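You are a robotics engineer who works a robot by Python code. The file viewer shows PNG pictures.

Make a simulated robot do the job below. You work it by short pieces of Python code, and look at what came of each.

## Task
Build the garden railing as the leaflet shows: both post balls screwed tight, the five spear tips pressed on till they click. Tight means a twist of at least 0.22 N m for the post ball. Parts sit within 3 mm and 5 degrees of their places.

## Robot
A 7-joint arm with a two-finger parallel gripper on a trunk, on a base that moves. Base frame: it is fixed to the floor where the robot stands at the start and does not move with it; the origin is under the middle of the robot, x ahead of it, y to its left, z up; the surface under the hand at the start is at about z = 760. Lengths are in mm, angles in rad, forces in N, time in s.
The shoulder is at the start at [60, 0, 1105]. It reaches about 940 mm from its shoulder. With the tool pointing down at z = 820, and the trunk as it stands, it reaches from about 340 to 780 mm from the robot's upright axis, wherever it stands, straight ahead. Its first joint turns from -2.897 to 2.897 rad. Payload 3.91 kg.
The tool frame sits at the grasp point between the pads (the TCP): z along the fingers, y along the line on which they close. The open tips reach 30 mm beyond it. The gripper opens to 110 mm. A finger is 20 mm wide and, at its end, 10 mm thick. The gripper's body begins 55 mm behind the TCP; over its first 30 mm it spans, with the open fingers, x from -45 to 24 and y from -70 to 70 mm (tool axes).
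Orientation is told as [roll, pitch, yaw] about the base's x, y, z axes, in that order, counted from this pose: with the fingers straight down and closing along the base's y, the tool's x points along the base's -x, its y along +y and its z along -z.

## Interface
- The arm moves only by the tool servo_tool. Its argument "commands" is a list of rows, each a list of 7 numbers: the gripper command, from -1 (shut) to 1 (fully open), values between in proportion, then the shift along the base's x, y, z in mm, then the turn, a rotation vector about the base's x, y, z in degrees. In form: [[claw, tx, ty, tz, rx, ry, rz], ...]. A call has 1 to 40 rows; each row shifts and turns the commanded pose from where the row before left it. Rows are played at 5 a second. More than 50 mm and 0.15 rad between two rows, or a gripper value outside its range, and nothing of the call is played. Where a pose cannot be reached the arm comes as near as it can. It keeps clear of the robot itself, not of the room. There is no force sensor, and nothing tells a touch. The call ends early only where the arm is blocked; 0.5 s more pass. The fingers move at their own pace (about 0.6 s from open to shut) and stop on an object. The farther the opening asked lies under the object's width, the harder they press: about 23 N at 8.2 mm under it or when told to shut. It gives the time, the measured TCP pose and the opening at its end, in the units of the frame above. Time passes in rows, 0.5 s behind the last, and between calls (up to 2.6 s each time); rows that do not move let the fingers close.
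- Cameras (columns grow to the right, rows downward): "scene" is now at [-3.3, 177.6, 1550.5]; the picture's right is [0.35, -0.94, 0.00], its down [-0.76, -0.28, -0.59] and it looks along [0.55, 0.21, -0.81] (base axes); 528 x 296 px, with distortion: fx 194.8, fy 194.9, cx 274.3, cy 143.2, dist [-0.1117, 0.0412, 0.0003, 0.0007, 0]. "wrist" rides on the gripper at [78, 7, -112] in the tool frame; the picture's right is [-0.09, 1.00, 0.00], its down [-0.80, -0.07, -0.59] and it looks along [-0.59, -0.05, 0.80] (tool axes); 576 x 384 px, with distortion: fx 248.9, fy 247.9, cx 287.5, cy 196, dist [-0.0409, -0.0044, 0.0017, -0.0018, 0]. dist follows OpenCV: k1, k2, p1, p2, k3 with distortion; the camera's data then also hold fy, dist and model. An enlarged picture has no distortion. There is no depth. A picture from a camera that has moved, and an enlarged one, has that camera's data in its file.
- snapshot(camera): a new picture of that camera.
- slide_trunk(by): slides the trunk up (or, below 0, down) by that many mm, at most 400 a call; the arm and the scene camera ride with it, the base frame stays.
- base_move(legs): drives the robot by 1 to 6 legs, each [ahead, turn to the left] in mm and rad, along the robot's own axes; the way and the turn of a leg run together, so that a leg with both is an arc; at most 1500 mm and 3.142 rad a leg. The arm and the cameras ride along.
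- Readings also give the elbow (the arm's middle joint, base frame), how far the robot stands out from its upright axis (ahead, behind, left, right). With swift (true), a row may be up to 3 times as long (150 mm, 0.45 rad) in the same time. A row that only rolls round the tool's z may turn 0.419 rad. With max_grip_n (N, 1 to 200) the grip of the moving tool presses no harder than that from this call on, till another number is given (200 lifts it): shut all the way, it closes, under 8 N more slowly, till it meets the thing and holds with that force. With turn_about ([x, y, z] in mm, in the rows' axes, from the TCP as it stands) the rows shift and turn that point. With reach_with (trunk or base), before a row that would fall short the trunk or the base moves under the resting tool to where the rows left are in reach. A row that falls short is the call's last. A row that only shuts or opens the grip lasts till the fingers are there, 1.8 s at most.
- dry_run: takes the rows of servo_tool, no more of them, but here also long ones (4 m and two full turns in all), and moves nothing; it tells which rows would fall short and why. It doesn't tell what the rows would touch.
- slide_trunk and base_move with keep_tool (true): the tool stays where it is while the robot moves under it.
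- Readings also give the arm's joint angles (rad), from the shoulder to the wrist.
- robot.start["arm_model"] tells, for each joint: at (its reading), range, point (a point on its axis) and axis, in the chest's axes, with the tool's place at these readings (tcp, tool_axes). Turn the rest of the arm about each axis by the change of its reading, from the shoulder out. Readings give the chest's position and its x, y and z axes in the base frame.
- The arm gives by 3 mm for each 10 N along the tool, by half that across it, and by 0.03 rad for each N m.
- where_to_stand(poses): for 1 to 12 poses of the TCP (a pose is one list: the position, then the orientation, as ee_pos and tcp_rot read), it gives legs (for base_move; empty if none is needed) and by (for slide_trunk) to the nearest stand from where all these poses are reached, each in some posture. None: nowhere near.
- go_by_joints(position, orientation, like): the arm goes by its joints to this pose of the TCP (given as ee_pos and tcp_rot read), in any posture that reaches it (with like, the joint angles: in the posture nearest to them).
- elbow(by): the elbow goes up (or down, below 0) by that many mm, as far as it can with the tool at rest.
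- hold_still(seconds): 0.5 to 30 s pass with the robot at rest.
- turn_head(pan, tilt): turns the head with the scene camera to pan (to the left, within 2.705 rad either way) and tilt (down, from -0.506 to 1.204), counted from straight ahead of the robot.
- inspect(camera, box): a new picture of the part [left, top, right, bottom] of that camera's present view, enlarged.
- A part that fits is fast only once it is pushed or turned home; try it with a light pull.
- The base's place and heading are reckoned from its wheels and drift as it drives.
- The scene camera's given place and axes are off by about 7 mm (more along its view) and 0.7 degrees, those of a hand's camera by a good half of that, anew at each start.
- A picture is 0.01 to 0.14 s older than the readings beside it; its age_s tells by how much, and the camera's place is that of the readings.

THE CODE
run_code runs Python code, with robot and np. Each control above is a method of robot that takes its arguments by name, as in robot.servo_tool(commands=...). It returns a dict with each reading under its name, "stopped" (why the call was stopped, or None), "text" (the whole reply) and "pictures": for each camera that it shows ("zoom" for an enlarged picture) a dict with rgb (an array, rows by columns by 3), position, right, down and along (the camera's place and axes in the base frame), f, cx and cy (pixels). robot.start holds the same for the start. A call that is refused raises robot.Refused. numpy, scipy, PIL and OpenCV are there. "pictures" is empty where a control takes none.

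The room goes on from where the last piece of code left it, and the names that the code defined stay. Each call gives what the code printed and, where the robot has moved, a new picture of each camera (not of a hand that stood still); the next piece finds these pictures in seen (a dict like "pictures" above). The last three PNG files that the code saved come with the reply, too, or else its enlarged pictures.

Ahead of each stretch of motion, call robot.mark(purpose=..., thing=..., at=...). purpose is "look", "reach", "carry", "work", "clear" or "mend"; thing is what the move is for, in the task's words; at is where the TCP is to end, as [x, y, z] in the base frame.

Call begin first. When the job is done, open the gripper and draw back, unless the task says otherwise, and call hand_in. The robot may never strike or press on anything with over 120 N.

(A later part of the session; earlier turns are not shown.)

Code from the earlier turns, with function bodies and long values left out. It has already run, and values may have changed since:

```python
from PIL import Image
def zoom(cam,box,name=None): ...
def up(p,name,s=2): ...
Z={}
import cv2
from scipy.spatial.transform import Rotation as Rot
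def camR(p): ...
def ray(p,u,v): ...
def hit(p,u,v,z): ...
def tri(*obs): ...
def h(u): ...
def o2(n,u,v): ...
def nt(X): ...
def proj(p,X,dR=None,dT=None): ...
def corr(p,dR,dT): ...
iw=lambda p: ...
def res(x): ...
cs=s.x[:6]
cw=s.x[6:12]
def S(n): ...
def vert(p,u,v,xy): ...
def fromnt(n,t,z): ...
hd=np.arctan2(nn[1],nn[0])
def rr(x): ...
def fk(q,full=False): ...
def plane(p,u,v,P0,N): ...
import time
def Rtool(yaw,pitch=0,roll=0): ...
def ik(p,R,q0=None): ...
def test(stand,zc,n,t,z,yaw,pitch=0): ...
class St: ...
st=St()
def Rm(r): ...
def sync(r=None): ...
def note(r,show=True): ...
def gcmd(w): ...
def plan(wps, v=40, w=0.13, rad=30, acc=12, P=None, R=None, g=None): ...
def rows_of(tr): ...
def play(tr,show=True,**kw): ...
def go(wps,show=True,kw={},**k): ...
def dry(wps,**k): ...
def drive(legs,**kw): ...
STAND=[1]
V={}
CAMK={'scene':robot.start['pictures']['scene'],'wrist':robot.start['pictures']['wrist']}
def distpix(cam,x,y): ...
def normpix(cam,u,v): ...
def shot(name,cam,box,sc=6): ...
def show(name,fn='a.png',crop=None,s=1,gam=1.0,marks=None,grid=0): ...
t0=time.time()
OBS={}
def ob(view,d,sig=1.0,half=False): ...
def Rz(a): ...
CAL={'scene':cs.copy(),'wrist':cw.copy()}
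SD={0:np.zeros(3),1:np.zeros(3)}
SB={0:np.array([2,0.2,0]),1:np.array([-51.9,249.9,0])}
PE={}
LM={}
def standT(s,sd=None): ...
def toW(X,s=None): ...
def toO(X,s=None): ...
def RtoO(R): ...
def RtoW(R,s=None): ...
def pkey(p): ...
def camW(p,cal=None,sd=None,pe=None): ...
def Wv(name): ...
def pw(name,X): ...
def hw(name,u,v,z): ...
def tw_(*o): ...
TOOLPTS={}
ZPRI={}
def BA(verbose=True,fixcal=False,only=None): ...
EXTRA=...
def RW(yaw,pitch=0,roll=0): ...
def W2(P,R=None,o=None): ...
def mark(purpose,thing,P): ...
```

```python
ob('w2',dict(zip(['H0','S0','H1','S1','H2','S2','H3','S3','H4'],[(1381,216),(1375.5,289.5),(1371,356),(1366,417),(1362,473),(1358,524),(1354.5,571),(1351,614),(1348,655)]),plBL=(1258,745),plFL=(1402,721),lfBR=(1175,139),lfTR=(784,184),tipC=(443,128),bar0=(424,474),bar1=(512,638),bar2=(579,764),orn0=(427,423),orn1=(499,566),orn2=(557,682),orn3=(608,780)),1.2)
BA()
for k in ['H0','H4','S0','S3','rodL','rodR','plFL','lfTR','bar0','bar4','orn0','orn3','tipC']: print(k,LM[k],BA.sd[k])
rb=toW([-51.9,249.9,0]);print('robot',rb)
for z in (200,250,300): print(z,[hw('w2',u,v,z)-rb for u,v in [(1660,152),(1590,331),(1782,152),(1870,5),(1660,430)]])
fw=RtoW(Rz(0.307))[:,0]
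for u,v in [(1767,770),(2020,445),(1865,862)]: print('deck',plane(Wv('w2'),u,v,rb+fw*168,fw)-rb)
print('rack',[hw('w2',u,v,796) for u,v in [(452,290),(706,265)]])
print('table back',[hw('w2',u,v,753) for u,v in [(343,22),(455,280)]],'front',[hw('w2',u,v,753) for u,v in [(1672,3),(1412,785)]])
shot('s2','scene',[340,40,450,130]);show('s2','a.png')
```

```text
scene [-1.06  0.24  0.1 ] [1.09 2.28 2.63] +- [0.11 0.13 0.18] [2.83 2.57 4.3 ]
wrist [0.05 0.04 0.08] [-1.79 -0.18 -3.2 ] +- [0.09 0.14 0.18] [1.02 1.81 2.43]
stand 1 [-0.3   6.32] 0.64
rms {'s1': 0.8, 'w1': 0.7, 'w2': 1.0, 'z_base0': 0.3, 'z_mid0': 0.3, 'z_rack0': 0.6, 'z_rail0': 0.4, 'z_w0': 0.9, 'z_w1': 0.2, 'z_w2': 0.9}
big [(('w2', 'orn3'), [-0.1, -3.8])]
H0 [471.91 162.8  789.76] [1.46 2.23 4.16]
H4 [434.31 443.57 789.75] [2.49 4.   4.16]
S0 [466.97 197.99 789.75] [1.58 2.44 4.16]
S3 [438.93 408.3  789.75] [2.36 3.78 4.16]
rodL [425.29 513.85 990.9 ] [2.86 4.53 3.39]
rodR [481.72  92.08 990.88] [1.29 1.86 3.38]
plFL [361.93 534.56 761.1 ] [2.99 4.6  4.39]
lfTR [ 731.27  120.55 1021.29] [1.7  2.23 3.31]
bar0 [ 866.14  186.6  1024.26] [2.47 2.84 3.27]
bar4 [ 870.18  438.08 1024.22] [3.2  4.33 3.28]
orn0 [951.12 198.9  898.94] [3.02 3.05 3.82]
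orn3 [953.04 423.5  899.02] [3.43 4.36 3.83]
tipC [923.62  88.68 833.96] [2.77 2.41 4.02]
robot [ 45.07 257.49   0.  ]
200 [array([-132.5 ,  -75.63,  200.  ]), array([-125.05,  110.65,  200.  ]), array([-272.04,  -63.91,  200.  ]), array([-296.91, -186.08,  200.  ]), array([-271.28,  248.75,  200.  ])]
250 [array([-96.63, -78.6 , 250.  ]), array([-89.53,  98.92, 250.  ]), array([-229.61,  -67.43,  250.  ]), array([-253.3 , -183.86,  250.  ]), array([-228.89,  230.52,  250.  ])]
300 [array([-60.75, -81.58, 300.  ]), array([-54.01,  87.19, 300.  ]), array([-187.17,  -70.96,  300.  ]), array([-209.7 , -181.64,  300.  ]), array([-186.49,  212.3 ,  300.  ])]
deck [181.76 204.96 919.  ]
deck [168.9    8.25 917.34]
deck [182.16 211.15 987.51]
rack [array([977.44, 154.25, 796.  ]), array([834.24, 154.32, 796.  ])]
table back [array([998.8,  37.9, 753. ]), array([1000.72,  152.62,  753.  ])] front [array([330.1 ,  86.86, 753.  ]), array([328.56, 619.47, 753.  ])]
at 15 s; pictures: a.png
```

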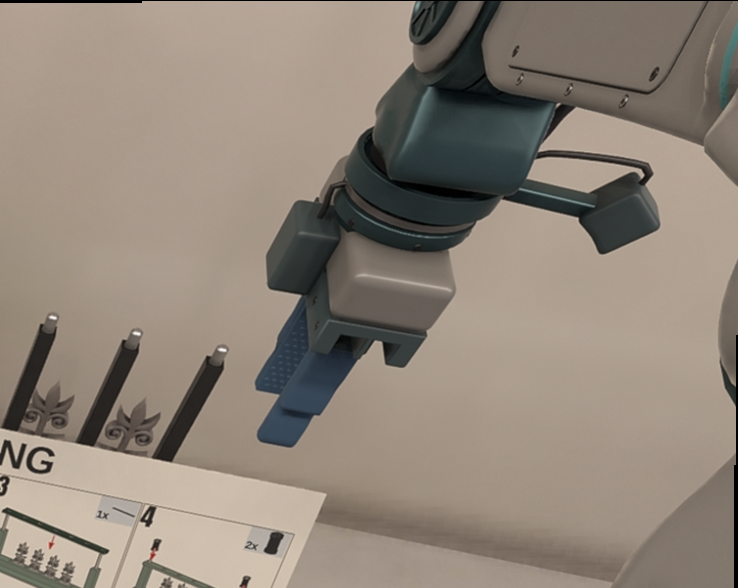

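```python
def basepose():
    b=st.r['robot x, y, heading'];return toW([b[0],b[1],0])[:2],b[2]-hd+SD[STAND[0]][2]
def newstand():
    b=st.r['robot x, y, heading'];B=np.array([b[0],b[1],0.]);s0=STAND[0];w=toW(B);s=max(SD)+1
    SB[s]=B;SD[s]=np.r_[(w-Rz(-hd)@B)[:2],SD[s0][2]];STAND[0]=s
    print('stand',s,basepose()[0],np.degrees(basepose()[1]).round(2))
def tcpW(): return toW(st.r['ee_pos']),RtoW(Rm(st.r))
p_,a_=basepose();print(p_,np.degrees(a_))
r=drive([[175,float(-a_)]]);newstand();print(tcpW()[0])
shot('w3','wrist',[110,0,440,235],sc=3);show('w3','a.png')
```

```text
[ 45.07 257.49] -3.682864727846139
t 16.6 stop None ee [711.3, 522.7, 1147.5] rot [0.001, -0.003, 2.011] open 35.8 
  q [0.225, 0.604, 0.3, 1.393, -0.182, 1.173, -1.545] base [108.3, 310.6, 0.368] chest [110.7, 310.0, 1164.2]
stand 2 [216.37 255.76] -0.25
[ 855.22  234.   1147.5 ]
at 17 s; pictures: scene, wrist, a.png
```

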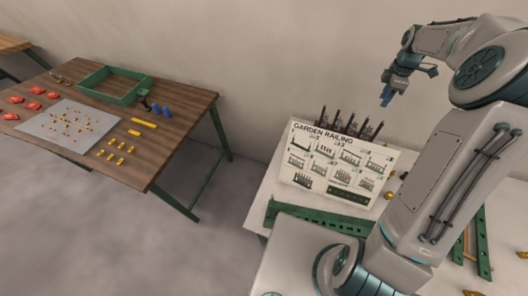

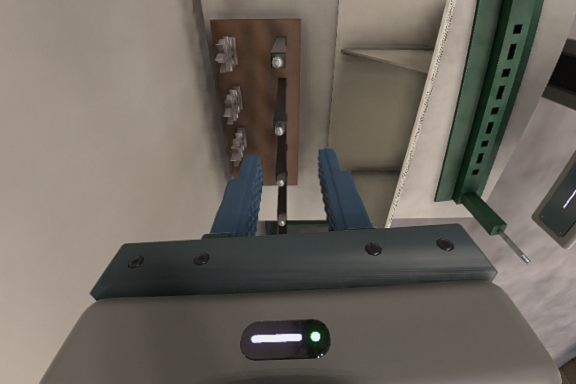

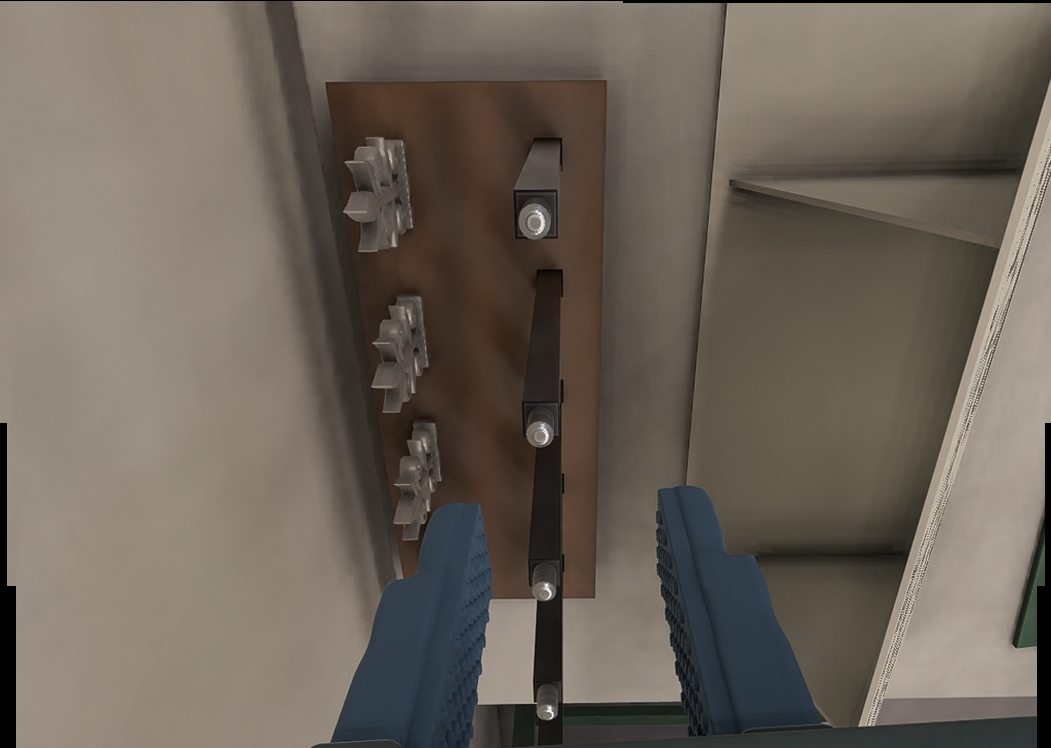

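```python
shot('w3b','wrist',[200,10,305,170]);show('w3b','a.png')
shot('w3c','wrist',[430,10,560,275],sc=3);show('w3c','b.png')
shot('s3','scene',[262,95,412,240]);show('s3','c.png')
```

```text
at 17 s; pictures: a.png, b.png, c.png
```

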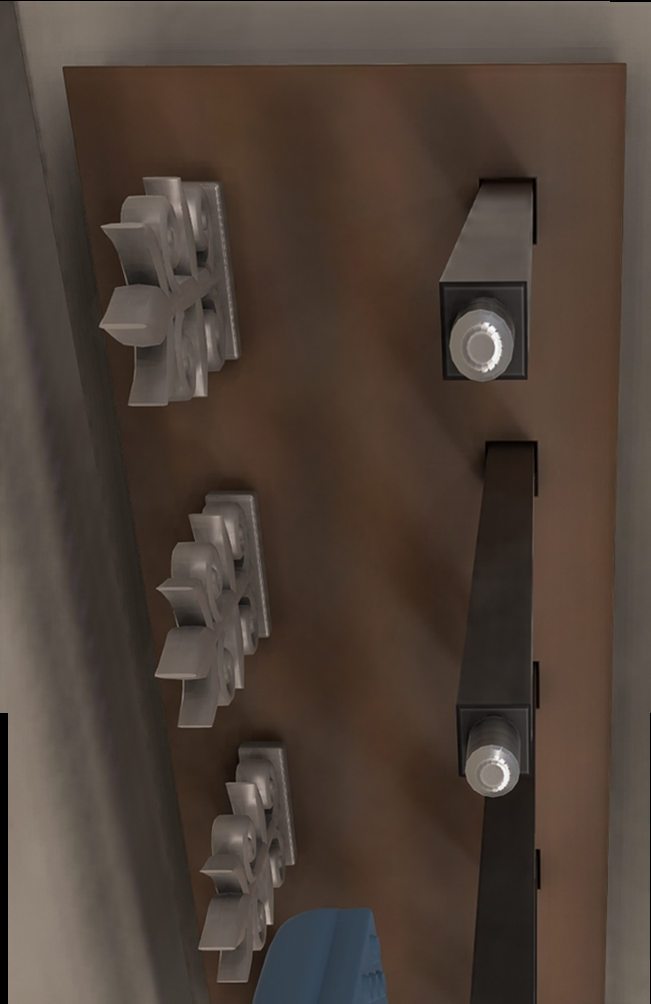

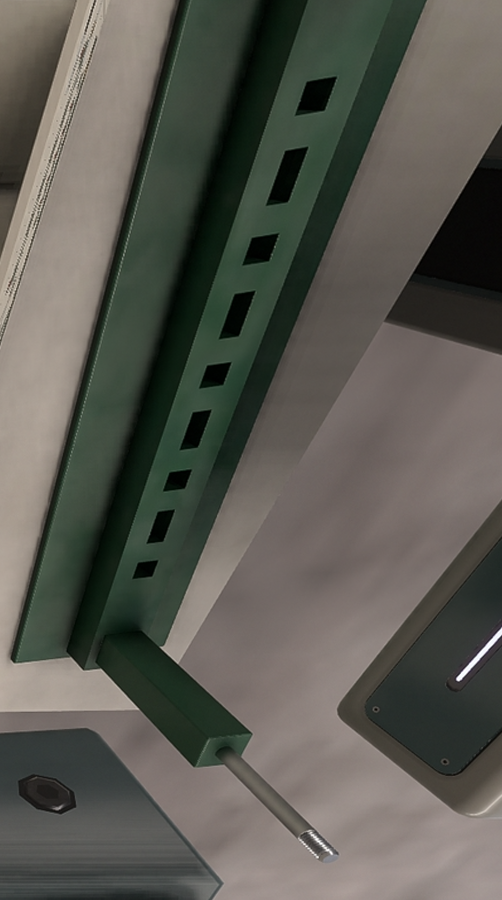

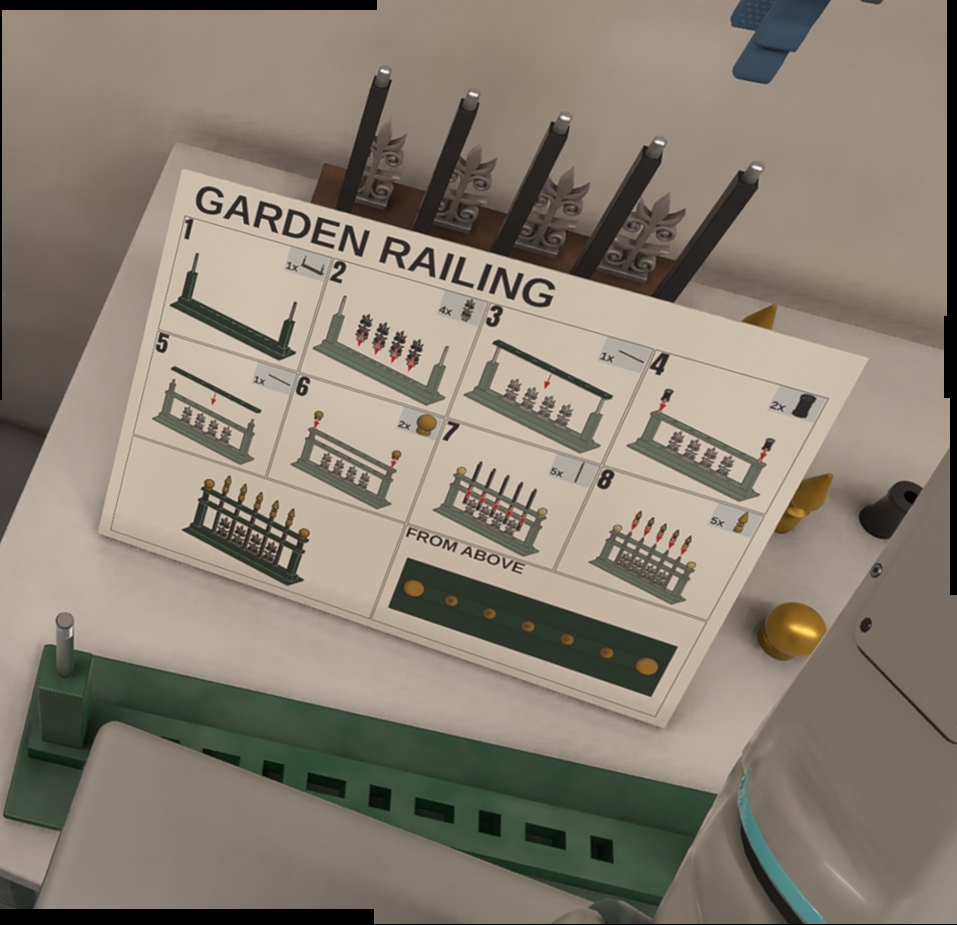

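```python
ob('w3b',dict(orn0=(100,325),orn1=(156,676),orn2=(198,948),bar0=(482,347),bar1=(492,775),rkBR=(64,67),rkFR=(626,64)),1.5)
ob('w3',dict(bar2=(544,592),bar3=(547,713),rkFL=(595,598)),1.2)
ob('w2',dict(rkBR=(452,290),rkFR=(706,265)),1.5);ob('z_w2',dict(rkFR=(624,314),rkBR=(598,546)),1.5,True)
ob('w3c',dict(zip(['H0','S0','H1','S1','H2','S2','H3','S3','H4'],[(316.5,96),(287,176),(262,249),(237,314),(215.5,375),(196,429),(177,480),(160.5,526),(145,569)]),plBL=(12,661),rodL=(329,856)),1.2)
ob('s3',dict(H0=(602,848),S0=(545.5,836),H1=(489.5,823),S1=(434.5,810.5),H2=(380,797.5),S2=(326,785.5),plFL=(5,816),rodL=(65,620),lfBL=(99,532),lfBR=(667,725),lfTL=(183,169),lfTR=(868,359),bar4=(385,69),bar3=(474,92),bar2=(566,115),bar1=(660,139),bar0=(758,164),orn3=(391,121),orn2=(479,144),orn1=(573,167),orn0=(670,192),tipC=(775,305),tipB=(831,474),rkBL=(325,163)),1.3)
EXTRA.append((['rkBR','rkFR','rkFL','rkBL'],.3))
def fingers(view,a,b,sig=2):
    o=V[view]['open']/2;TOOLPTS[view]=[([10,-o,30],a[0],a[1],sig),([10,o,30],b[0],b[1],sig)]
BA()
for k in ['H0','H4','S0','S3','rodL','rodR','plFL','bar0','bar4','orn0','orn1','orn2','orn3','rkBR','rkFR']: print(k,LM[k],BA.sd[k])
zo=LM['orn0'][2]
for a,b in [((100,325),(148,326)),((156,676),(196,678)),((198,948),(236,949))]: print(hw('w3b',*a,zo),hw('w3b',*b,zo))
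zr=LM['rkFR'][2]
print('foot',[hw('w3b',*a,zr) for a in [(220,183),(241,359),(257,494),(270,638),(285,743),(296,864)]])
print('bar sq',[hw('w3b',*a,LM['bar0'][2]-15) for a in [(440,282),(529,282),(526,379),(444,379)]])
print('bar hole',[hw('w3b',*a,zr) for a in [(479,178),(537,178),(537,244)]])
print(tcpW(),basepose())
```

```text
scene [-1.11  0.25  0.07] [0.85 1.42 2.94] +- [0.09 0.13 0.17] [2.74 2.46 4.19]
wrist [-0.01  0.02  0.02] [-1.41 -0.44 -3.24] +- [0.07 0.13 0.17] [0.92 1.79 2.37]
stand 1 [-0.7   6.29] 0.63
stand 2 [1.14 8.61] 0.67
rms {'s1': 0.7, 's3': 1.3, 'w1': 0.7, 'w2': 1.6, 'w3': 0.6, 'w3b': 0.8, 'w3c': 0.7, 'z_base0': 0.4, 'z_mid0': 0.3, 'z_rack0': 0.6, 'z_rail0': 0.4, 'z_w0': 1.0, 'z_w1': 0.2, 'z_w2': 1.1}
big [(('s3', 'orn2'), [1.7, -2.8]), (('s3', 'lfTR'), [-1.8, -2.5]), (('w2', 'orn3'), [0.6, -5.4]), (('w2', 'rkFR'), [-1.2, 3.6])]
H0 [471.77 162.75 790.24] [1.41 2.13 4.03]
H4 [434.06 443.16 790.22] [2.42 3.83 4.03]
S0 [466.87 197.81 790.22] [1.53 2.34 4.03]
S3 [438.73 407.94 790.22] [2.3  3.62 4.03]
rodL [424.7  513.14 991.81] [2.7  4.31 3.27]
rodR [481.36  92.38 991.77] [1.22 1.73 3.28]
plFL [361.64 534.02 761.19] [2.91 4.41 4.24]
bar0 [ 865.07  186.6  1024.68] [2.33 2.69 3.14]
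bar4 [ 868.65  437.74 1024.57] [3.02 4.13 3.16]
orn0 [950.72 198.62 898.78] [2.81 2.9  3.62]
orn1 [951.75 273.47 898.71] [2.93 3.31 3.63]
orn2 [953.03 348.17 898.69] [3.07 3.72 3.63]
orn3 [951.82 422.78 898.84] [3.3  4.14 3.64]
rkBR [974.88 154.1  798.23] [2.92 2.73 4.05]
rkFR [834.2  155.93 798.17] [2.17 2.44 4.05]
[950.75 198.4  898.78] [940.54 198.79 898.78]
[951.76 273.57 898.78] [942.1  274.25 898.78]
[953.14 348.1  898.78] [942.81 348.61 898.78]
foot [array([939.35, 179.06, 798.17]), array([939.53, 219.78, 798.17]), array([939.72, 254.62, 798.17]), array([941.19, 295.86, 798.17]), array([940.61, 329.04, 798.17]), array([941.99, 370.97, 798.17])]
bar sq [array([ 871.31,  180.18, 1009.68]), array([ 858.31,  180.43, 1009.68]), array([ 859.06,  193.13, 1009.68]), array([ 871.46,  192.89, 1009.68])]
bar hole [array([872.03, 179.25, 798.17]), array([856.98, 179.54, 798.17]), array([857.28, 194.18, 798.17])]
(array([ 856.64,  234.65, 1147.5 ]), array([[ 0.07, -1.  , -0.  ],
       [-1.  , -0.07,  0.  ],
       [-0.  ,  0.  , -1.  ]])) (array([217.78, 256.13]), np.float64(-0.003834951898599743))
at 17 s; pictures: none, as the robot has not moved
```

```python
def resync_to_meas(): sync()
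Rk=RW(89.15)
wps=[W2([945.6,198.5,1105],Rk),W2([945.6,198.5,950],Rk)]
dry(wps)
r=go(wps);print(tcpW()[0])
shot('w4','wrist',[225,60,360,235]);show('w4','a.png')
shot('s4','scene',[335,60,425,160]);show('s4','b.png',s=1.5)
```

```text
9 every row is in reach
t 18.9 stop None ee [807.8, 520.3, 949.2] rot [-0.002, 0.001, 1.934] open 35.8 
  q [0.192, 1.091, 0.229, 1.051, -0.241, 1.021, -1.52] base [108.3, 310.6, 0.368] chest [110.5, 309.8, 1164.2]
  meas-cmd [ 0.48 -1.04 -0.8 ] [-0.01 -0.13  0.36]
[945.67 197.36 949.2 ]
at 19 s; pictures: scene, wrist, a.png, b.png
```

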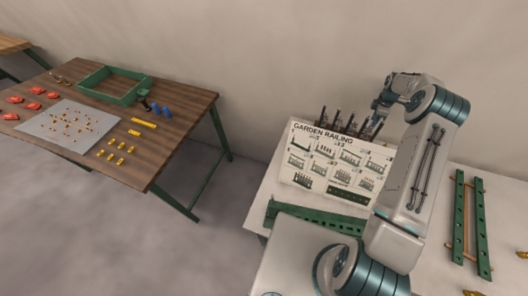

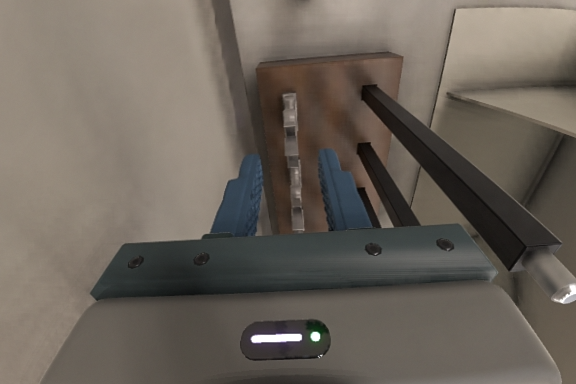

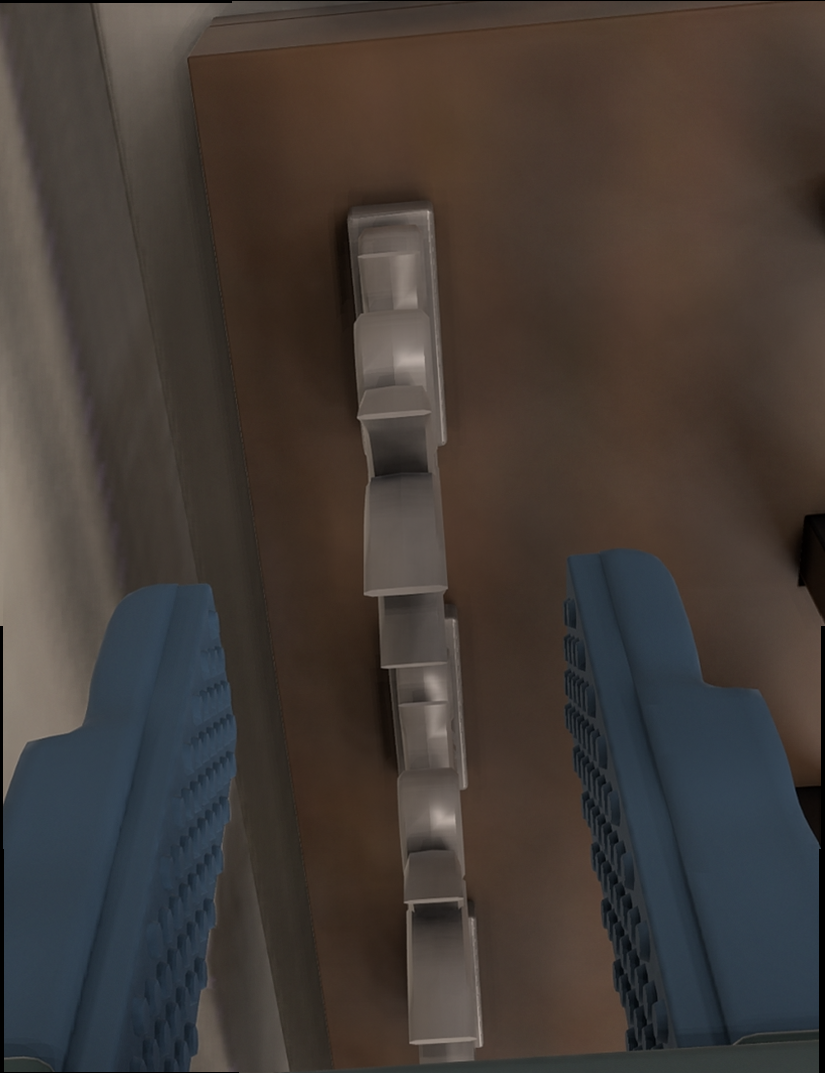

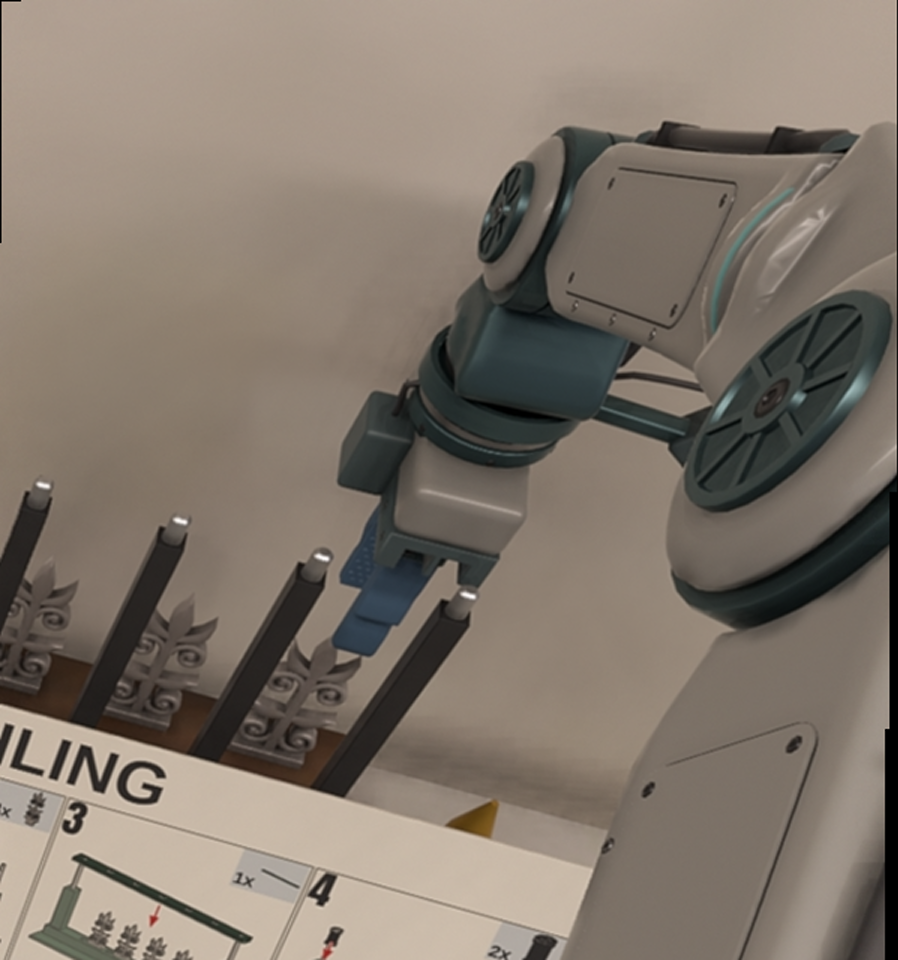

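```python
ob('w4',dict(orn0=(364,594),orn1=(411,1043),rkBR=(189,58),orn0n=(447,591),orn1n=(476,1040)),1.5)
ob('w3b',dict(orn0n=(148,326),orn1n=(196,678)),1.5)
BA()
def toolcoord(view,u,v,x=None,z=None):
    p=V[view];R=camR(p);c=CAL[p['cam']];o=p['position']+R@c[3:];R=R@Rot.from_rotvec(c[:3]).as_matrix()
    d=R@np.array([(u-p['cx'])/p['f'],(v-p['cy'])/p['f'],1]);o=p['R'].T@(o-p['ee']);d=p['R'].T@d
    return o+d*((x-o[0])/d[0] if x is not None else (z-o[2])/d[2])
for a in [('w4',211,585),('w4',569,557),('w1',408,707),('w1',1118,651),('w1',440,806),('w1',1105,757),('w2',909,578),('w2',1087,564)]: print(a,toolcoord(*a,z=30),toolcoord(*a,x=10))
for k in ['orn0','orn0n','orn1','orn1n','bar0']: print(k,LM[k])
print(tcpW(),PE[pkey(V['w4'])])
for n_ in ['w1','w2','w3','w4']:
    p=V[n_];print(p['R'].T@(p['position']-p['ee']),np.degrees(Rot.from_matrix(p['R'].T@camR(p)).as_rotvec()))
```

```text
scene [-1.08  0.29  0.15] [ 2.64 -0.05  7.08] +- [0.09 0.12 0.15] [1.94 2.21 3.  ]
wrist [-0.02 -0.02  0.1 ] [-0.82  0.28 -2.61] +- [0.07 0.12 0.15] [0.83 1.71 2.33]
stand 1 [-0.62  2.91] 0.63
stand 2 [0.05 4.92] 0.67
rms {'s1': 0.7, 's3': 1.4, 'w1': 0.7, 'w2': 1.6, 'w3': 0.7, 'w3b': 0.9, 'w3c': 0.7, 'w4': 0.6, 'z_base0': 0.4, 'z_mid0': 0.3, 'z_rack0': 0.6, 'z_rail0': 0.4, 'z_w0': 1.0, 'z_w1': 0.2, 'z_w2': 1.1}
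big [(('s3', 'orn2'), [1.9, -2.7]), (('s3', 'lfTR'), [-2.0, -2.6]), (('w2', 'orn3'), [0.6, -5.1]), (('w2', 'rkFR'), [-1.0, 3.6])]
('w4', 211, 585) [  9.9  -18.45  30.  ] [ 10.   -18.41  29.79]
('w4', 569, 557) [ 9.72 19.43 30.  ] [10.   19.37 29.43]
('w1', 408, 707) [ 10.76 -55.67  30.  ] [ 10.   -56.34  31.54]
('w1', 1118, 651) [10.72 56.77 30.  ] [10.   57.29 31.45]
('w1', 440, 806) [ -8.37 -55.74  30.  ] [ 10.   -43.12   0.74]
('w1', 1105, 757) [-8.41 57.11 30.  ] [10.   46.64  0.7 ]
('w2', 909, 578) [  7.9  -17.61  30.  ] [ 10.   -16.88  25.74]
('w2', 1087, 564) [ 7.8  20.27 30.  ] [10.   19.87 25.55]
orn0 [948.17 195.32 901.6 ]
orn0n [938.22 195.61 902.05]
orn1 [949.1  269.66 901.68]
orn1n [939.45 270.25 901.59]
bar0 [ 863.24  183.57 1026.41]
(array([944.58, 193.71, 949.2 ]), array([[-0.01, -1.  ,  0.  ],
       [-1.  ,  0.01, -0.  ],
       [ 0.  , -0.  , -1.  ]])) [ 0.   -0.   -0.    0.04  0.07 -0.06]
[  80.07    6.68 -110.8 ] [-27.64 -30.09  91.32]
[  77.66    7.92 -111.85] [-27.48 -30.27  91.45]
[  77.97    6.82 -111.93] [-27.61 -29.99  91.5 ]
[  79.24    6.64 -111.03] [-27.57 -30.15  91.53]
at 19 s; pictures: none, as the robot has not moved
```

```python
import inspect as _i
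MOUNT=[]
def addmount(p,ee,R): MOUNT.append(np.r_[R.T@(np.array(p['position'])-ee),Rot.from_matrix(R.T@camR(p)).as_rotvec()])
for n_ in ['z_w0','w1','w2','w3','w4']: addmount(V[n_],V[n_]['ee'],V[n_]['R'])
_note=note
def note(r,show=True):
    if 'wrist' in r.get('pictures',{}): addmount(r['pictures']['wrist'],np.array(r['ee_pos']),Rm(r))
    return _note(r,show)
MP=np.array([78.,7,-112]);MR=Rot.from_rotvec(np.mean(MOUNT,0)[3:]).as_matrix();print(MR.T.round(3))
def fixview(p):
    if p['cam']=='wrist':
        p.setdefault('ee0',p['ee']);p.setdefault('R0',p['R']);U,_,Vt=np.linalg.svd(camR(p));p['R']=U@Vt@MR.T;p['ee']=p['position']-p['R']@MP
for p in V.values(): fixview(p)
_shot=shot
def shot(*a,**k): q=_shot(*a,**k);fixview(q);return q
def toolW(view):
    # true tool pose in table frame from the fitted camera pose
    p=V[view];R,o=camW(p,cal=np.zeros(6));Rt=R@MR.T;return o-Rt@MP,Rt
PSIG=np.array([.0015]*3+[.7]*3)
src=open('/dev/null').read()
def BA(verbose=True,its=8):
    ks=[k for k in OBS if len(OBS[k])>1 or k in LM or k in ZPRI]
    for k in ks:
        if k not in LM:
            LM[k]=tw_(*[(a,o[0],o[1]) for a,o in OBS[k].items()])[0] if k not in ZPRI else hw(*[(a,o[0],o[1]) for a,o in OBS[k].items()][0],ZPRI[k][0])
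    views=sorted({a for k in ks for a in OBS[k]}|set(TOOLPTS),key=list(V).index);sts=sorted({V[a]['stand'] for a in views}-{0});pks=sorted({pkey(V[a]) for a in views})
    iS={s:12+3*i for i,s in enumerate(sts)};b=12+3*len(sts);iP={k:b+6*i for i,k in enumerate(pks)};b+=6*len(pks);iL={k:b+3*i for i,k in enumerate(ks)}
    x=np.r_[CAL['scene'],CAL['wrist'],np.ravel([SD[s] for s in sts]),np.ravel([PE.get(k,np.zeros(6)) for k in pks]),np.ravel([LM[k] for k in ks])]
    N=len(x);per={a:[(k,)+OBS[k][a] for k in ks if a in OBS[k]] for a in views}
    pri=np.zeros(N);pri[:12]=1/np.array([.008]*3+[4,4,6]+[.005]*3+[2.5,2.5,4])
    for s,i in iS.items(): pri[i:i+3]=1/np.array([40,40,.05])
    for k,i in iP.items(): pri[i:i+6]=1/PSIG
    for it in range(its):
        H=np.diag(pri**2+1e-9);g=pri**2*x;rs={}
        for a in views:
            p=V[a];ic=0 if p['cam']=='scene' else 6;idx=list(range(ic,ic+6))+list(range(iP[pkey(p)],iP[pkey(p)]+6))+(list(range(iS[p['stand']],iS[p['stand']]+3)) if p['stand'] else [])
            y=x[idx];cf=lambda y:camW(p,y[:6],y[12:15] if len(y)>12 else np.zeros(3),y[6:12])
            def pr(R,o,X): c=(X-o)@R;return c[:,:2]/c[:,2:]*p['f']+[p['cx'],p['cy']]
            if per[a]:
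                X=np.array([x[iL[o[0]]:iL[o[0]]+3] for o in per[a]]);uv=np.array([o[1:3] for o in per[a]]);sg=np.array([o[3] for o in per[a]])
                R,o=cf(y);r0=pr(R,o,X);Jc=np.stack([(pr(*cf(y+np.eye(len(y))[j]*1e-5),X)-r0)/1e-5 for j in range(len(y))],-1);Jx=np.stack([(pr(R,o,X+np.eye(3)[j]*1e-3)-r0)/1e-3 for j in range(3)],-1)
                r=r0-uv
                for m,ob_ in enumerate(per[a]):
                    e=np.linalg.norm(r[m])/sg[m];w=1/sg[m]**2/(1+(e/2.5)**2 if it>1 else 1);J=np.c_[Jc[m],Jx[m]];ii=idx+list(range(iL[ob_[0]],iL[ob_[0]]+3))
                    H[np.ix_(ii,ii)]+=w*J.T@J;g[ii]+=w*J.T@r[m];rs[(a,ob_[0])]=r[m]
            for m,(Xt,u,v,sg) in enumerate(TOOLPTS.get(a,[])):
                X=np.array(Xt,float)[None];ft=lambda c:pr(MR@Rot.from_rotvec(c[:3]).as_matrix(),MP+MR@c[3:6],X)[0]
                r=ft(y[:6])-[u,v];J=np.stack([(ft(y[:6]+np.eye(6)[j]*1e-5)-ft(y[:6]))/1e-5 for j in range(6)],-1);ii=idx[:6];H[np.ix_(ii,ii)]+=J.T@J/sg**2;g[ii]+=J.T@r/sg**2;rs[(a,'tool%d'%m)]=r
        for k,(z,sg) in ZPRI.items():
            if k in iL: i=iL[k]+2;H[i,i]+=1/sg**2;g[i]+=(x[i]-z)/sg**2
        for grp,sg in EXTRA:
            ii=[iL[k]+2 for k in grp if k in iL];m=len(ii)
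            if m>1: A=(np.eye(m)-1/m)/sg**2;H[np.ix_(ii,ii)]+=A;g[ii]+=A@x[ii]
        x=x-np.linalg.solve(H,g)
    CAL['scene']=x[:6];CAL['wrist']=x[6:12]
    for s,i in iS.items(): SD[s]=x[i:i+3]
    for k,i in iP.items(): PE[k]=x[i:i+6]
    for k,i in iL.items(): LM[k]=x[i:i+3]
    C=np.linalg.inv(H);sdv=np.sqrt(np.diag(C))
    if verbose:
        for nm,i in(('scene',0),('wrist',6)): print(nm,np.degrees(x[i:i+3]),x[i+3:i+6],'+-',np.degrees(sdv[i:i+3]),sdv[i+3:i+6])
        print('stand',STAND[0],SD[STAND[0]][:2],round(np.degrees(SD[STAND[0]][2]),2),'rms',{a:round(float(np.sqrt(np.mean([r@r for (b,k),r in rs.items() if b==a]))),1) for a in views[-6:]})
        print('big',[(k,np.round(r,1).tolist()) for k,r in rs.items() if np.linalg.norm(r)>3.5 and k[0] in views[-6:]][:15])
    BA.sd={k:sdv[i:i+3] for k,i in iL.items()};BA.rs=rs
def tcam():
    c=CAL['wrist'];return MR@Rot.from_rotvec(c[:3]).as_matrix(),MP+MR@c[3:]
def toolcoord(view,u,v,x=None,z=None,y=None):
    p=V[view];R,o=tcam();d=R@np.array([(u-p['cx'])/p['f'],(v-p['cy'])/p['f'],1])
    i,a=(0,x) if x is not None else (2,z) if z is not None else (1,y)
    return o+d*(a-o[i])/d[i]
def ptool(view,X):
    p=V[view];R,o=tcam();c=(np.array(X,float)-o)@R;return c[...,:2]/c[...,2:]*p['f']+[p['cx'],p['cy']]
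TOOLPTS['w4']=[([10,-18.9,30],211,585,5),([10,18.9,30],569,557,5)]
TOOLPTS['w1']=[([10,-56,30],408,707,4),([10,56,30],1118,651,4),([-10,-56,30],440,806,4),([-10,56,30],1105,757,4)]
BA()
for a in [('w4',211,585),('w4',569,557),('w1',408,707),('w1',1118,651),('w1',440,806),('w1',1105,757)]: print(a,toolcoord(*a,z=30))
for n_ in ['z_w0','w1','w2','w3','w4']: print(n_,np.degrees(PE[pkey(V[n_])][:3]),PE[pkey(V[n_])][3:],V[n_]['ee0']-V[n_]['ee'])
for k in ['orn0','orn0n','orn1','orn1n','bar0']: print(k,LM[k])
print(toolW('w4'),toW(st.P))
```

```text
[[-0.09  1.    0.  ]
 [-0.8  -0.07 -0.59]
 [-0.59 -0.05  0.8 ]]
scene [-1.03  0.22  0.11] [3.27 2.26 6.44] +- [0.1  0.12 0.15] [2.03 1.76 2.22]
wrist [-0.05 -0.01  0.06] [-1.63 -1.37 -1.63] +- [0.08 0.11 0.14] [0.4  0.35 0.81]
stand 2 [-0.77  5.84] 0.7 rms {'w2': 1.5, 'w3': 0.7, 'w3b': 0.9, 'w3c': 0.6, 's3': 1.4, 'w4': 1.9}
big [(('w2', 'orn3'), [0.4, -4.8]), (('w2', 'rkFR'), [-1.1, 3.8]), (('s3', 'lfTR'), [-2.6, -3.0])]
('w4', 211, 585) [  9.73 -18.65  30.  ]
('w4', 569, 557) [ 9.63 19.02 30.  ]
('w1', 408, 707) [  9.87 -56.12  30.  ]
('w1', 1118, 651) [ 9.67 55.9  30.  ]
('w1', 440, 806) [ -9.19 -56.23  30.  ]
('w1', 1105, 757) [-9.37 56.2  30.  ]
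z_w0 [ 0.04  0.01 -0.02] [-0.12  0.07  0.64] [0.96 0.77 1.77]
w1 [ 0.01 -0.06 -0.03] [ 0.16  0.07 -0.02] [1.89 0.66 1.17]
w2 [-0.07 -0.01  0.03] [-0.29  0.03 -0.11] [ 0.7  -0.12  0.1 ]
w3 [ 0.01 -0.01  0.04] [ 0.04 -0.27  0.03] [0.02 0.13 0.18]
w4 [ 0.02 -0.01 -0.02] [ 0.17  0.24 -0.42] [-0.84  1.02  0.97]
orn0 [948.35 196.18 899.28]
orn0n [938.38 196.44 899.75]
orn1 [949.19 270.67 899.34]
orn1n [939.53 271.25 899.27]
bar0 [ 863.23  184.18 1024.29]
(array([944.51, 193.99, 947.84]), array([[-0.01, -1.  ,  0.  ],
       [-1.  ,  0.01, -0.  ],
       [ 0.  , -0.  , -1.  ]])) [943.73 196.19 950.  ]
at 19 s; pictures: none, as the robot has not moved
```

```python
def anchor(view):
    P,R=toolW(view);st.P=toO(P);st.R=RtoO(R);return P,R
def grip(w=0,**kw):
    g=gcmd(w);r=robot.servo_tool(commands=[[g,0,0,0,0,0,0]],**kw);st.g=g;note(r,False);print('grip: opening',r['opening'],'t',r['time_s'],r['stopped']);return r
anchor('w4')
Pg=np.r_[(LM['orn0']+LM['orn0n'])[:2]/2,889]
tr=plan([W2(Pg,Rk,26)],v=25,acc=10);tr.append((tr[-1][0],tr[-1][1],-1.0))
r=play(tr)
shot('w5','wrist',[240,60,340,235]);show('w5','a.png')
```

```text
t 20.6 stop None ee [804.8, 523.8, 892.1] rot [-0.004, 0.002, 1.926] open 9.7 
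  q [0.182, 1.18, 0.216, 1.045, -0.251, 0.937, -1.501] base [108.3, 310.6, 0.368] chest [110.4, 309.8, 1164.2]
  meas-cmd [-2.14  2.49  3.1 ] [-0.03 -0.25 -0.07]
at 21 s; pictures: scene, wrist, a.png
```

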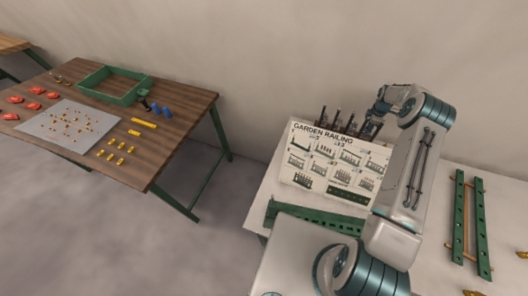

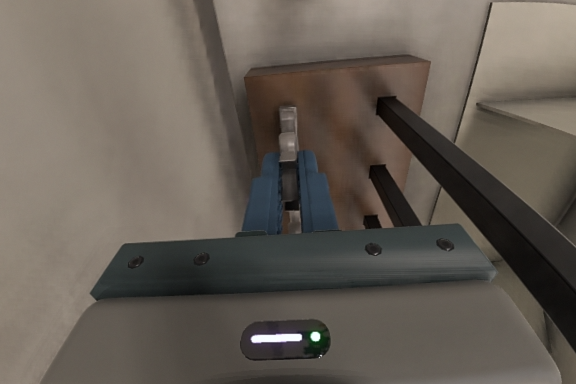

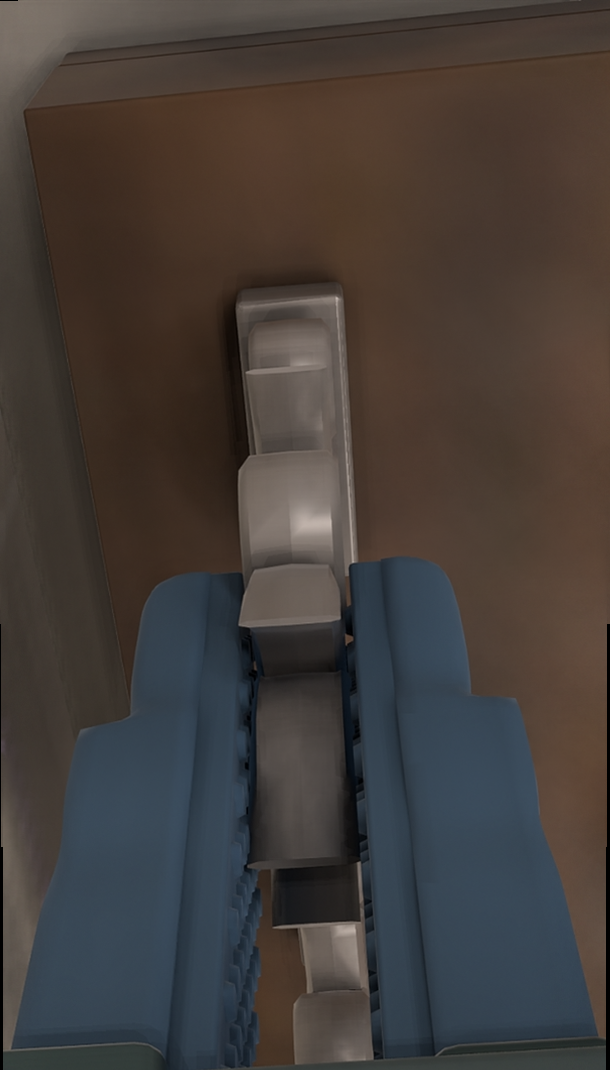

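```python
print(toolW('w5')[0],Pg)
print([toolcoord('w5',*a,y=y) for a,y in [((249,868),-5),((360,861),5)]],[toolcoord('w5',*a,z=-10) for a in [(249,868),(360,861)]],[toolcoord('w5',*a,z=83) for a in [(237,292),(343,284)]])
u_=(LM['H4']-LM['H0']);u_/=np.linalg.norm(u_);yawB=np.degrees(np.arctan2(u_[1],u_[0]));print(yawB)
mark('carry','first ornament',[467,198,885])
tr=plan([W2(Pg+[0,0,30])],v=15,acc=8)
tr+=plan([W2(Pg+[0,0,270]),W2([760,198,1165]),W2([607,198,1150],RW(yawB))],P=tr[-1][0],rad=45,acc=20)
print(robot.dry_run(commands=rows_of(tr))['text'])
r=play(tr)
r=drive([[-140,0]]);newstand();print(tcpW()[0])
```

```text
[942.37 198.28 890.6 ] [943.37 196.31 889.  ]
[array([ 0.56, -5.  , -8.87]), array([ 25.14,   5.  , -40.92])] [array([  1.43,  -4.88, -10.  ]), array([  1.35,   4.76, -10.  ])] [array([23.06, -6.18, 83.  ]), array([22.86,  7.43, 83.  ])]
97.66016547200063
every row is in reach
t 24.9 stop None ee [491.1, 400.2, 1154.0] rot [0.0, -0.003, 2.068] open 9.6 
  q [0.454, -0.016, 0.293, 2.244, 0.01, 0.916, -1.866] base [108.3, 310.6, 0.368] chest [110.4, 309.8, 1164.2]
  meas-cmd [-1.77 -0.68  4.  ] [ 0.15  0.08 -0.44]
t 26.4 stop None ee [362.0, 353.6, 1155.9] rot [0.0, -0.005, 2.072] open 9.6 
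  q [0.454, -0.014, 0.293, 2.241, 0.01, 0.918, -1.864] base [-17.5, 257.0, 0.373] chest [-19.0, 260.7, 1163.8]
stand 3 [ 79.2  249.05] 0.1
[ 467.9   201.41 1155.9 ]
at 26 s; pictures: scene, wrist
```

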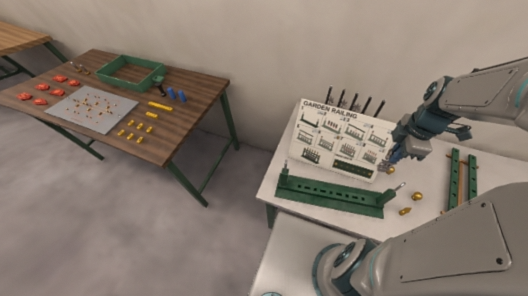

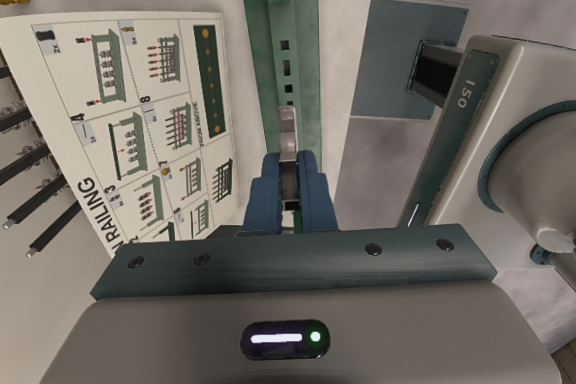

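```python
shot('s6','scene',[270,105,480,225]);show('s6','a.png')
shot('w6','wrist',[245,5,330,165]);show('w6','b.png')
```

```text
at 26 s; pictures: a.png, b.png
```

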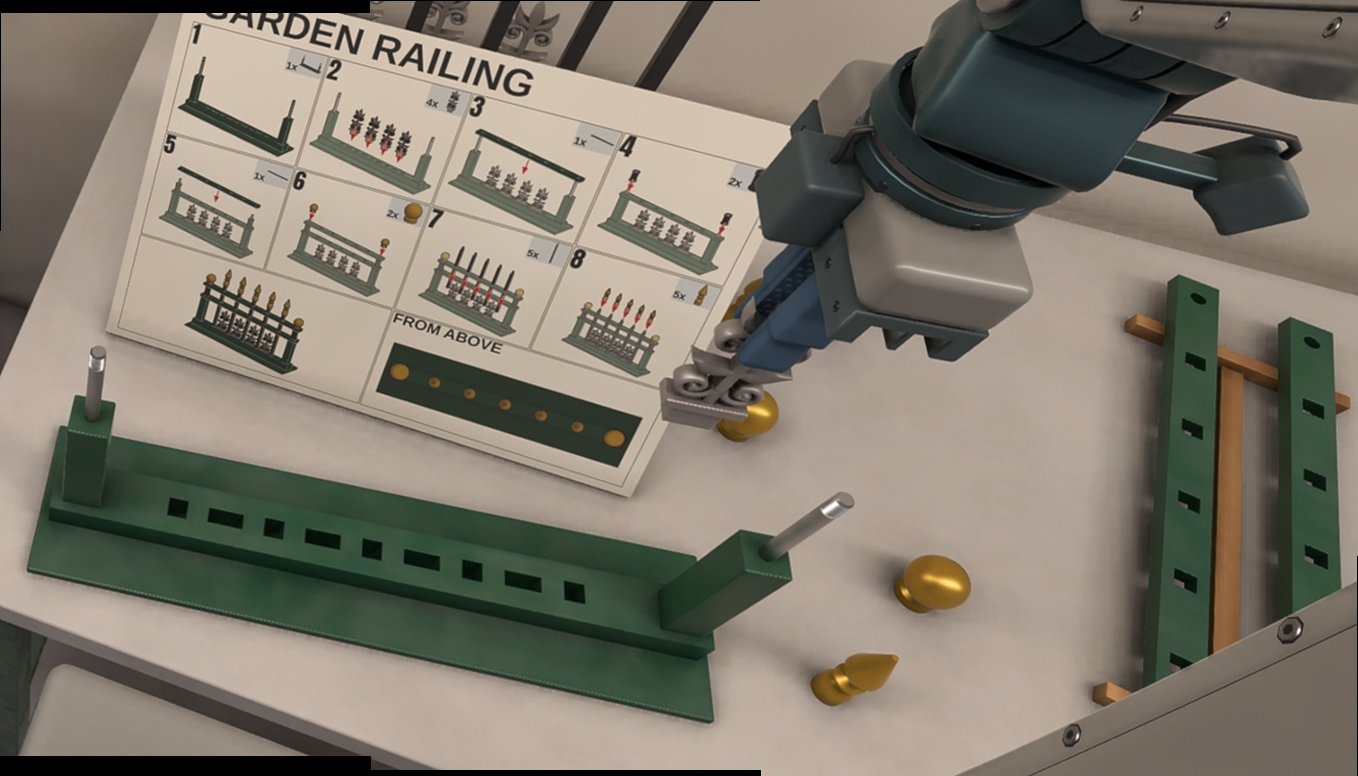

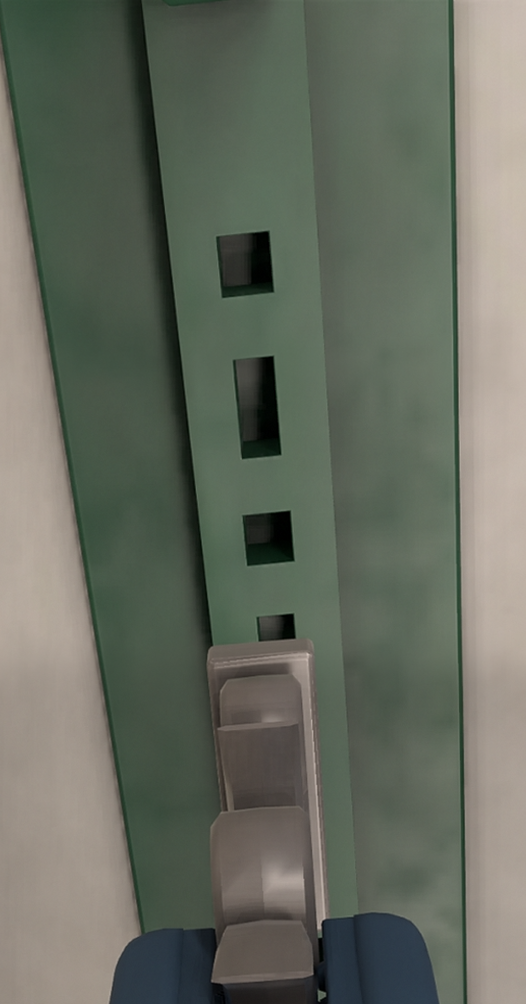

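```python
ob('s6',dict(zip(['H4','S3','H3','S2','H2','S1','H1','S0','H0'],[(177.5,508),(225.5,518.5),(273.5,528.5),(322.5,539),(371.5,549.5),(421.5,560),(472,570.5),(522.5,581),(574.5,592)]),plFL=(28,569),plFR=(712,720),rodL=(98,351),rodR=(845,499),lfBL=(107,329),lfBR=(632,495),tipA=(897,657),ball1=(939,582),r1h1=(1198,298),r1s4=(1195,360),r1s3=(1192,428),r1s2=(1189,501),r1s1=(1186,580),r2h1=(1312,342),r2s4=(1313,408),r2s3=(1315,479),r2s2=(1316,556)),1.2)
def qc(*c):
    c=np.array(c,float);l=lambda a,b:np.cross(np.r_[a,1],np.r_[b,1]);x=np.cross(l(c[0],c[2]),l(c[1],c[3]));return x[:2]/x[2]
H0c=[(216,236),(270,231),(274,292),(221,298)];S0c=[(233,360),(274,356),(281,455),(241,459)];H1c=[(242,514),(291,510),(295,561),(247,565)]
ob('w6',dict(H0=qc(*H0c),S0=qc(*S0c),H1=qc(*H1c)),1.0)
for k in('r1s3','r1s4'): LM[k]=hw('s6',*OBS[k]['s6'][:2],LM['r1s0'][2])
for k in('r2s3','r2s4'): LM[k]=hw('s6',*OBS[k]['s6'][:2],LM['r1s0'][2])
BA()
zs=LM['S0'][2]
for c in(H0c,S0c): 
    Q=np.array([hw('w6',*a,zs) for a in c]);print(np.linalg.norm(Q-np.roll(Q,1,0),axis=1))
Pt,Rt=toolW('w6');print(Pt,Rt,LM['S0'],LM['rodR'])
def sceneTool(sv,wv,u,v,y=None,x=None,z=None):
    Pt,Rt=toolW(wv);o,d=ray(Wv(sv),u,v);o=Rt.T@(o-Pt);d=Rt.T@d
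    i,a=(0,x) if x is not None else (2,z) if z is not None else (1,y)
    return o+d*(a-o[i])/d[i]
for a,y in [((1222,235),21),((1308,213),21),((1276,137),21),((1200,190),21)]: print('cam',sceneTool('s6','w6',*a,y=y))
show('s6','a.png',crop=(630,270,860,460),s=4,gam=.8)
```

```text
scene [-1.03  0.22  0.11] [3.53 2.15 7.08] +- [0.1  0.12 0.14] [1.89 1.65 2.1 ]
wrist [-0.05 -0.    0.06] [-1.64 -1.37 -1.55] +- [0.08 0.11 0.13] [0.4  0.35 0.79]
stand 3 [-2.45  3.97] 0.64 rms {'w3b': 0.9, 'w3c': 0.7, 's3': 1.3, 'w4': 2.0, 's6': 0.6, 'w6': 0.3}
big [(('s3', 'lfTR'), [-2.6, -2.9]), (('w4', 'tool0'), [-3.0, -2.3])]
[14.45 14.58 14.17 14.64]
[25.51 11.56 25.45 11.69]
[ 465.41  199.78 1154.92] [[ 0.13 -0.99 -0.  ]
 [-0.99 -0.13  0.  ]
 [-0.01  0.   -1.  ]] [467.02 195.4  790.72] [480.97  90.42 991.37]
cam [  85.7    21.   -109.56]
cam [  99.31   21.   -126.83]
cam [  65.11   21.   -157.34]
cam [  63.89   21.   -129.04]
at 26 s; pictures: a.png
```

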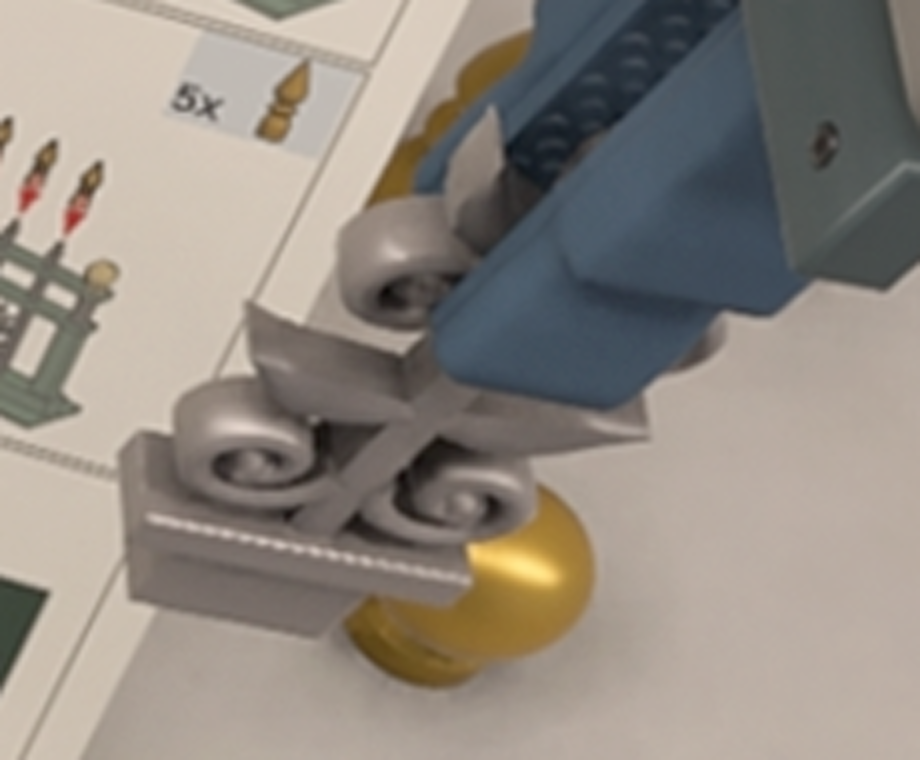

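```python
def uc(u,v,crop,s): return (crop[0]+(u+.5)/s-.5,crop[1]+(v+.5)/s-.5)
cr=(630,270)
for k,a,y in [('tenon',(132,597),5),('tenon',(315,637),5),('foot top',(147,517),7),('foot top',(470,582),7),('foot bot',(452,604),7),('leaf',(268,368),5),('leaf',(650,437),5),('finger',(440,368),15),('finger',(622,407),15)]:
    print(k,sceneTool('s6','w6',*uc(*a,cr,4),y=y))
for z in (82,85,88): print('foot',z,[toolcoord('w6',*a,z=z) for a in [(207,657),(313,650)]])
print('leaf',[toolcoord('w6',*a,z=50) for a in [(218,729),(299,725)]])
print('side leaf',[toolcoord('w6',*a,z=3) for a in [(213,982),(315,974)]])
# leaf tips and foot from the rack views
for nm,o in {'midleaf':[('w3b',(144+180)/2,178),('w4',(359+417)/2,253)],'sideleaf':[('w3b',(102+144)/2,226),('w4',(358+432)/2,416)],'sideleaf2':[('w3b',(128+168)/2,405),('w4',(382+449)/2,665)],'footcorner':[('w3b',217,184),('w4',432,208)]}.items(): print(nm,tw_(*o))
print((LM['orn0']+LM['orn0n'])/2,LM['rkBR'])
```

```text
tenon [-10.31   5.   108.03]
tenon [ 13.09   5.   108.81]
foot top [-18.37   7.    85.59]
foot top [21.01  7.   85.77]
foot bot [21.65  7.   91.58]
leaf [-19.12   5.    51.09]
leaf [24.51  5.   50.02]
finger [-10.19  15.    30.43]
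finger [10.38 15.   31.17]
foot 82 [array([22.23, -6.57, 82.  ]), array([21.91,  7.01, 82.  ])]
foot 85 [array([21.34, -6.75, 85.  ]), array([21.01,  7.04, 85.  ])]
foot 88 [array([20.44, -6.94, 88.  ]), array([20.11,  7.06, 88.  ])]
leaf [array([23.9 , -4.22, 50.  ]), array([23.56,  4.69, 50.  ])]
side leaf [array([18.03, -4.18,  3.  ]), array([18.03,  4.72,  3.  ])]
midleaf (array([942.94, 173.08, 840.06]), [0.1, 0.1])
sideleaf (array([942.71, 178.97, 887.55]), [0.0, 0.0])
sideleaf2 (array([943.29, 213.17, 887.54]), [0.2, 0.2])
footcorner (array([936.19, 176.22, 805.77]), [0.4, 0.4])
[943.08 196.1  899.64] [972.13 151.67 799.1 ]
at 26 s; pictures: none, as the robot has not moved
```

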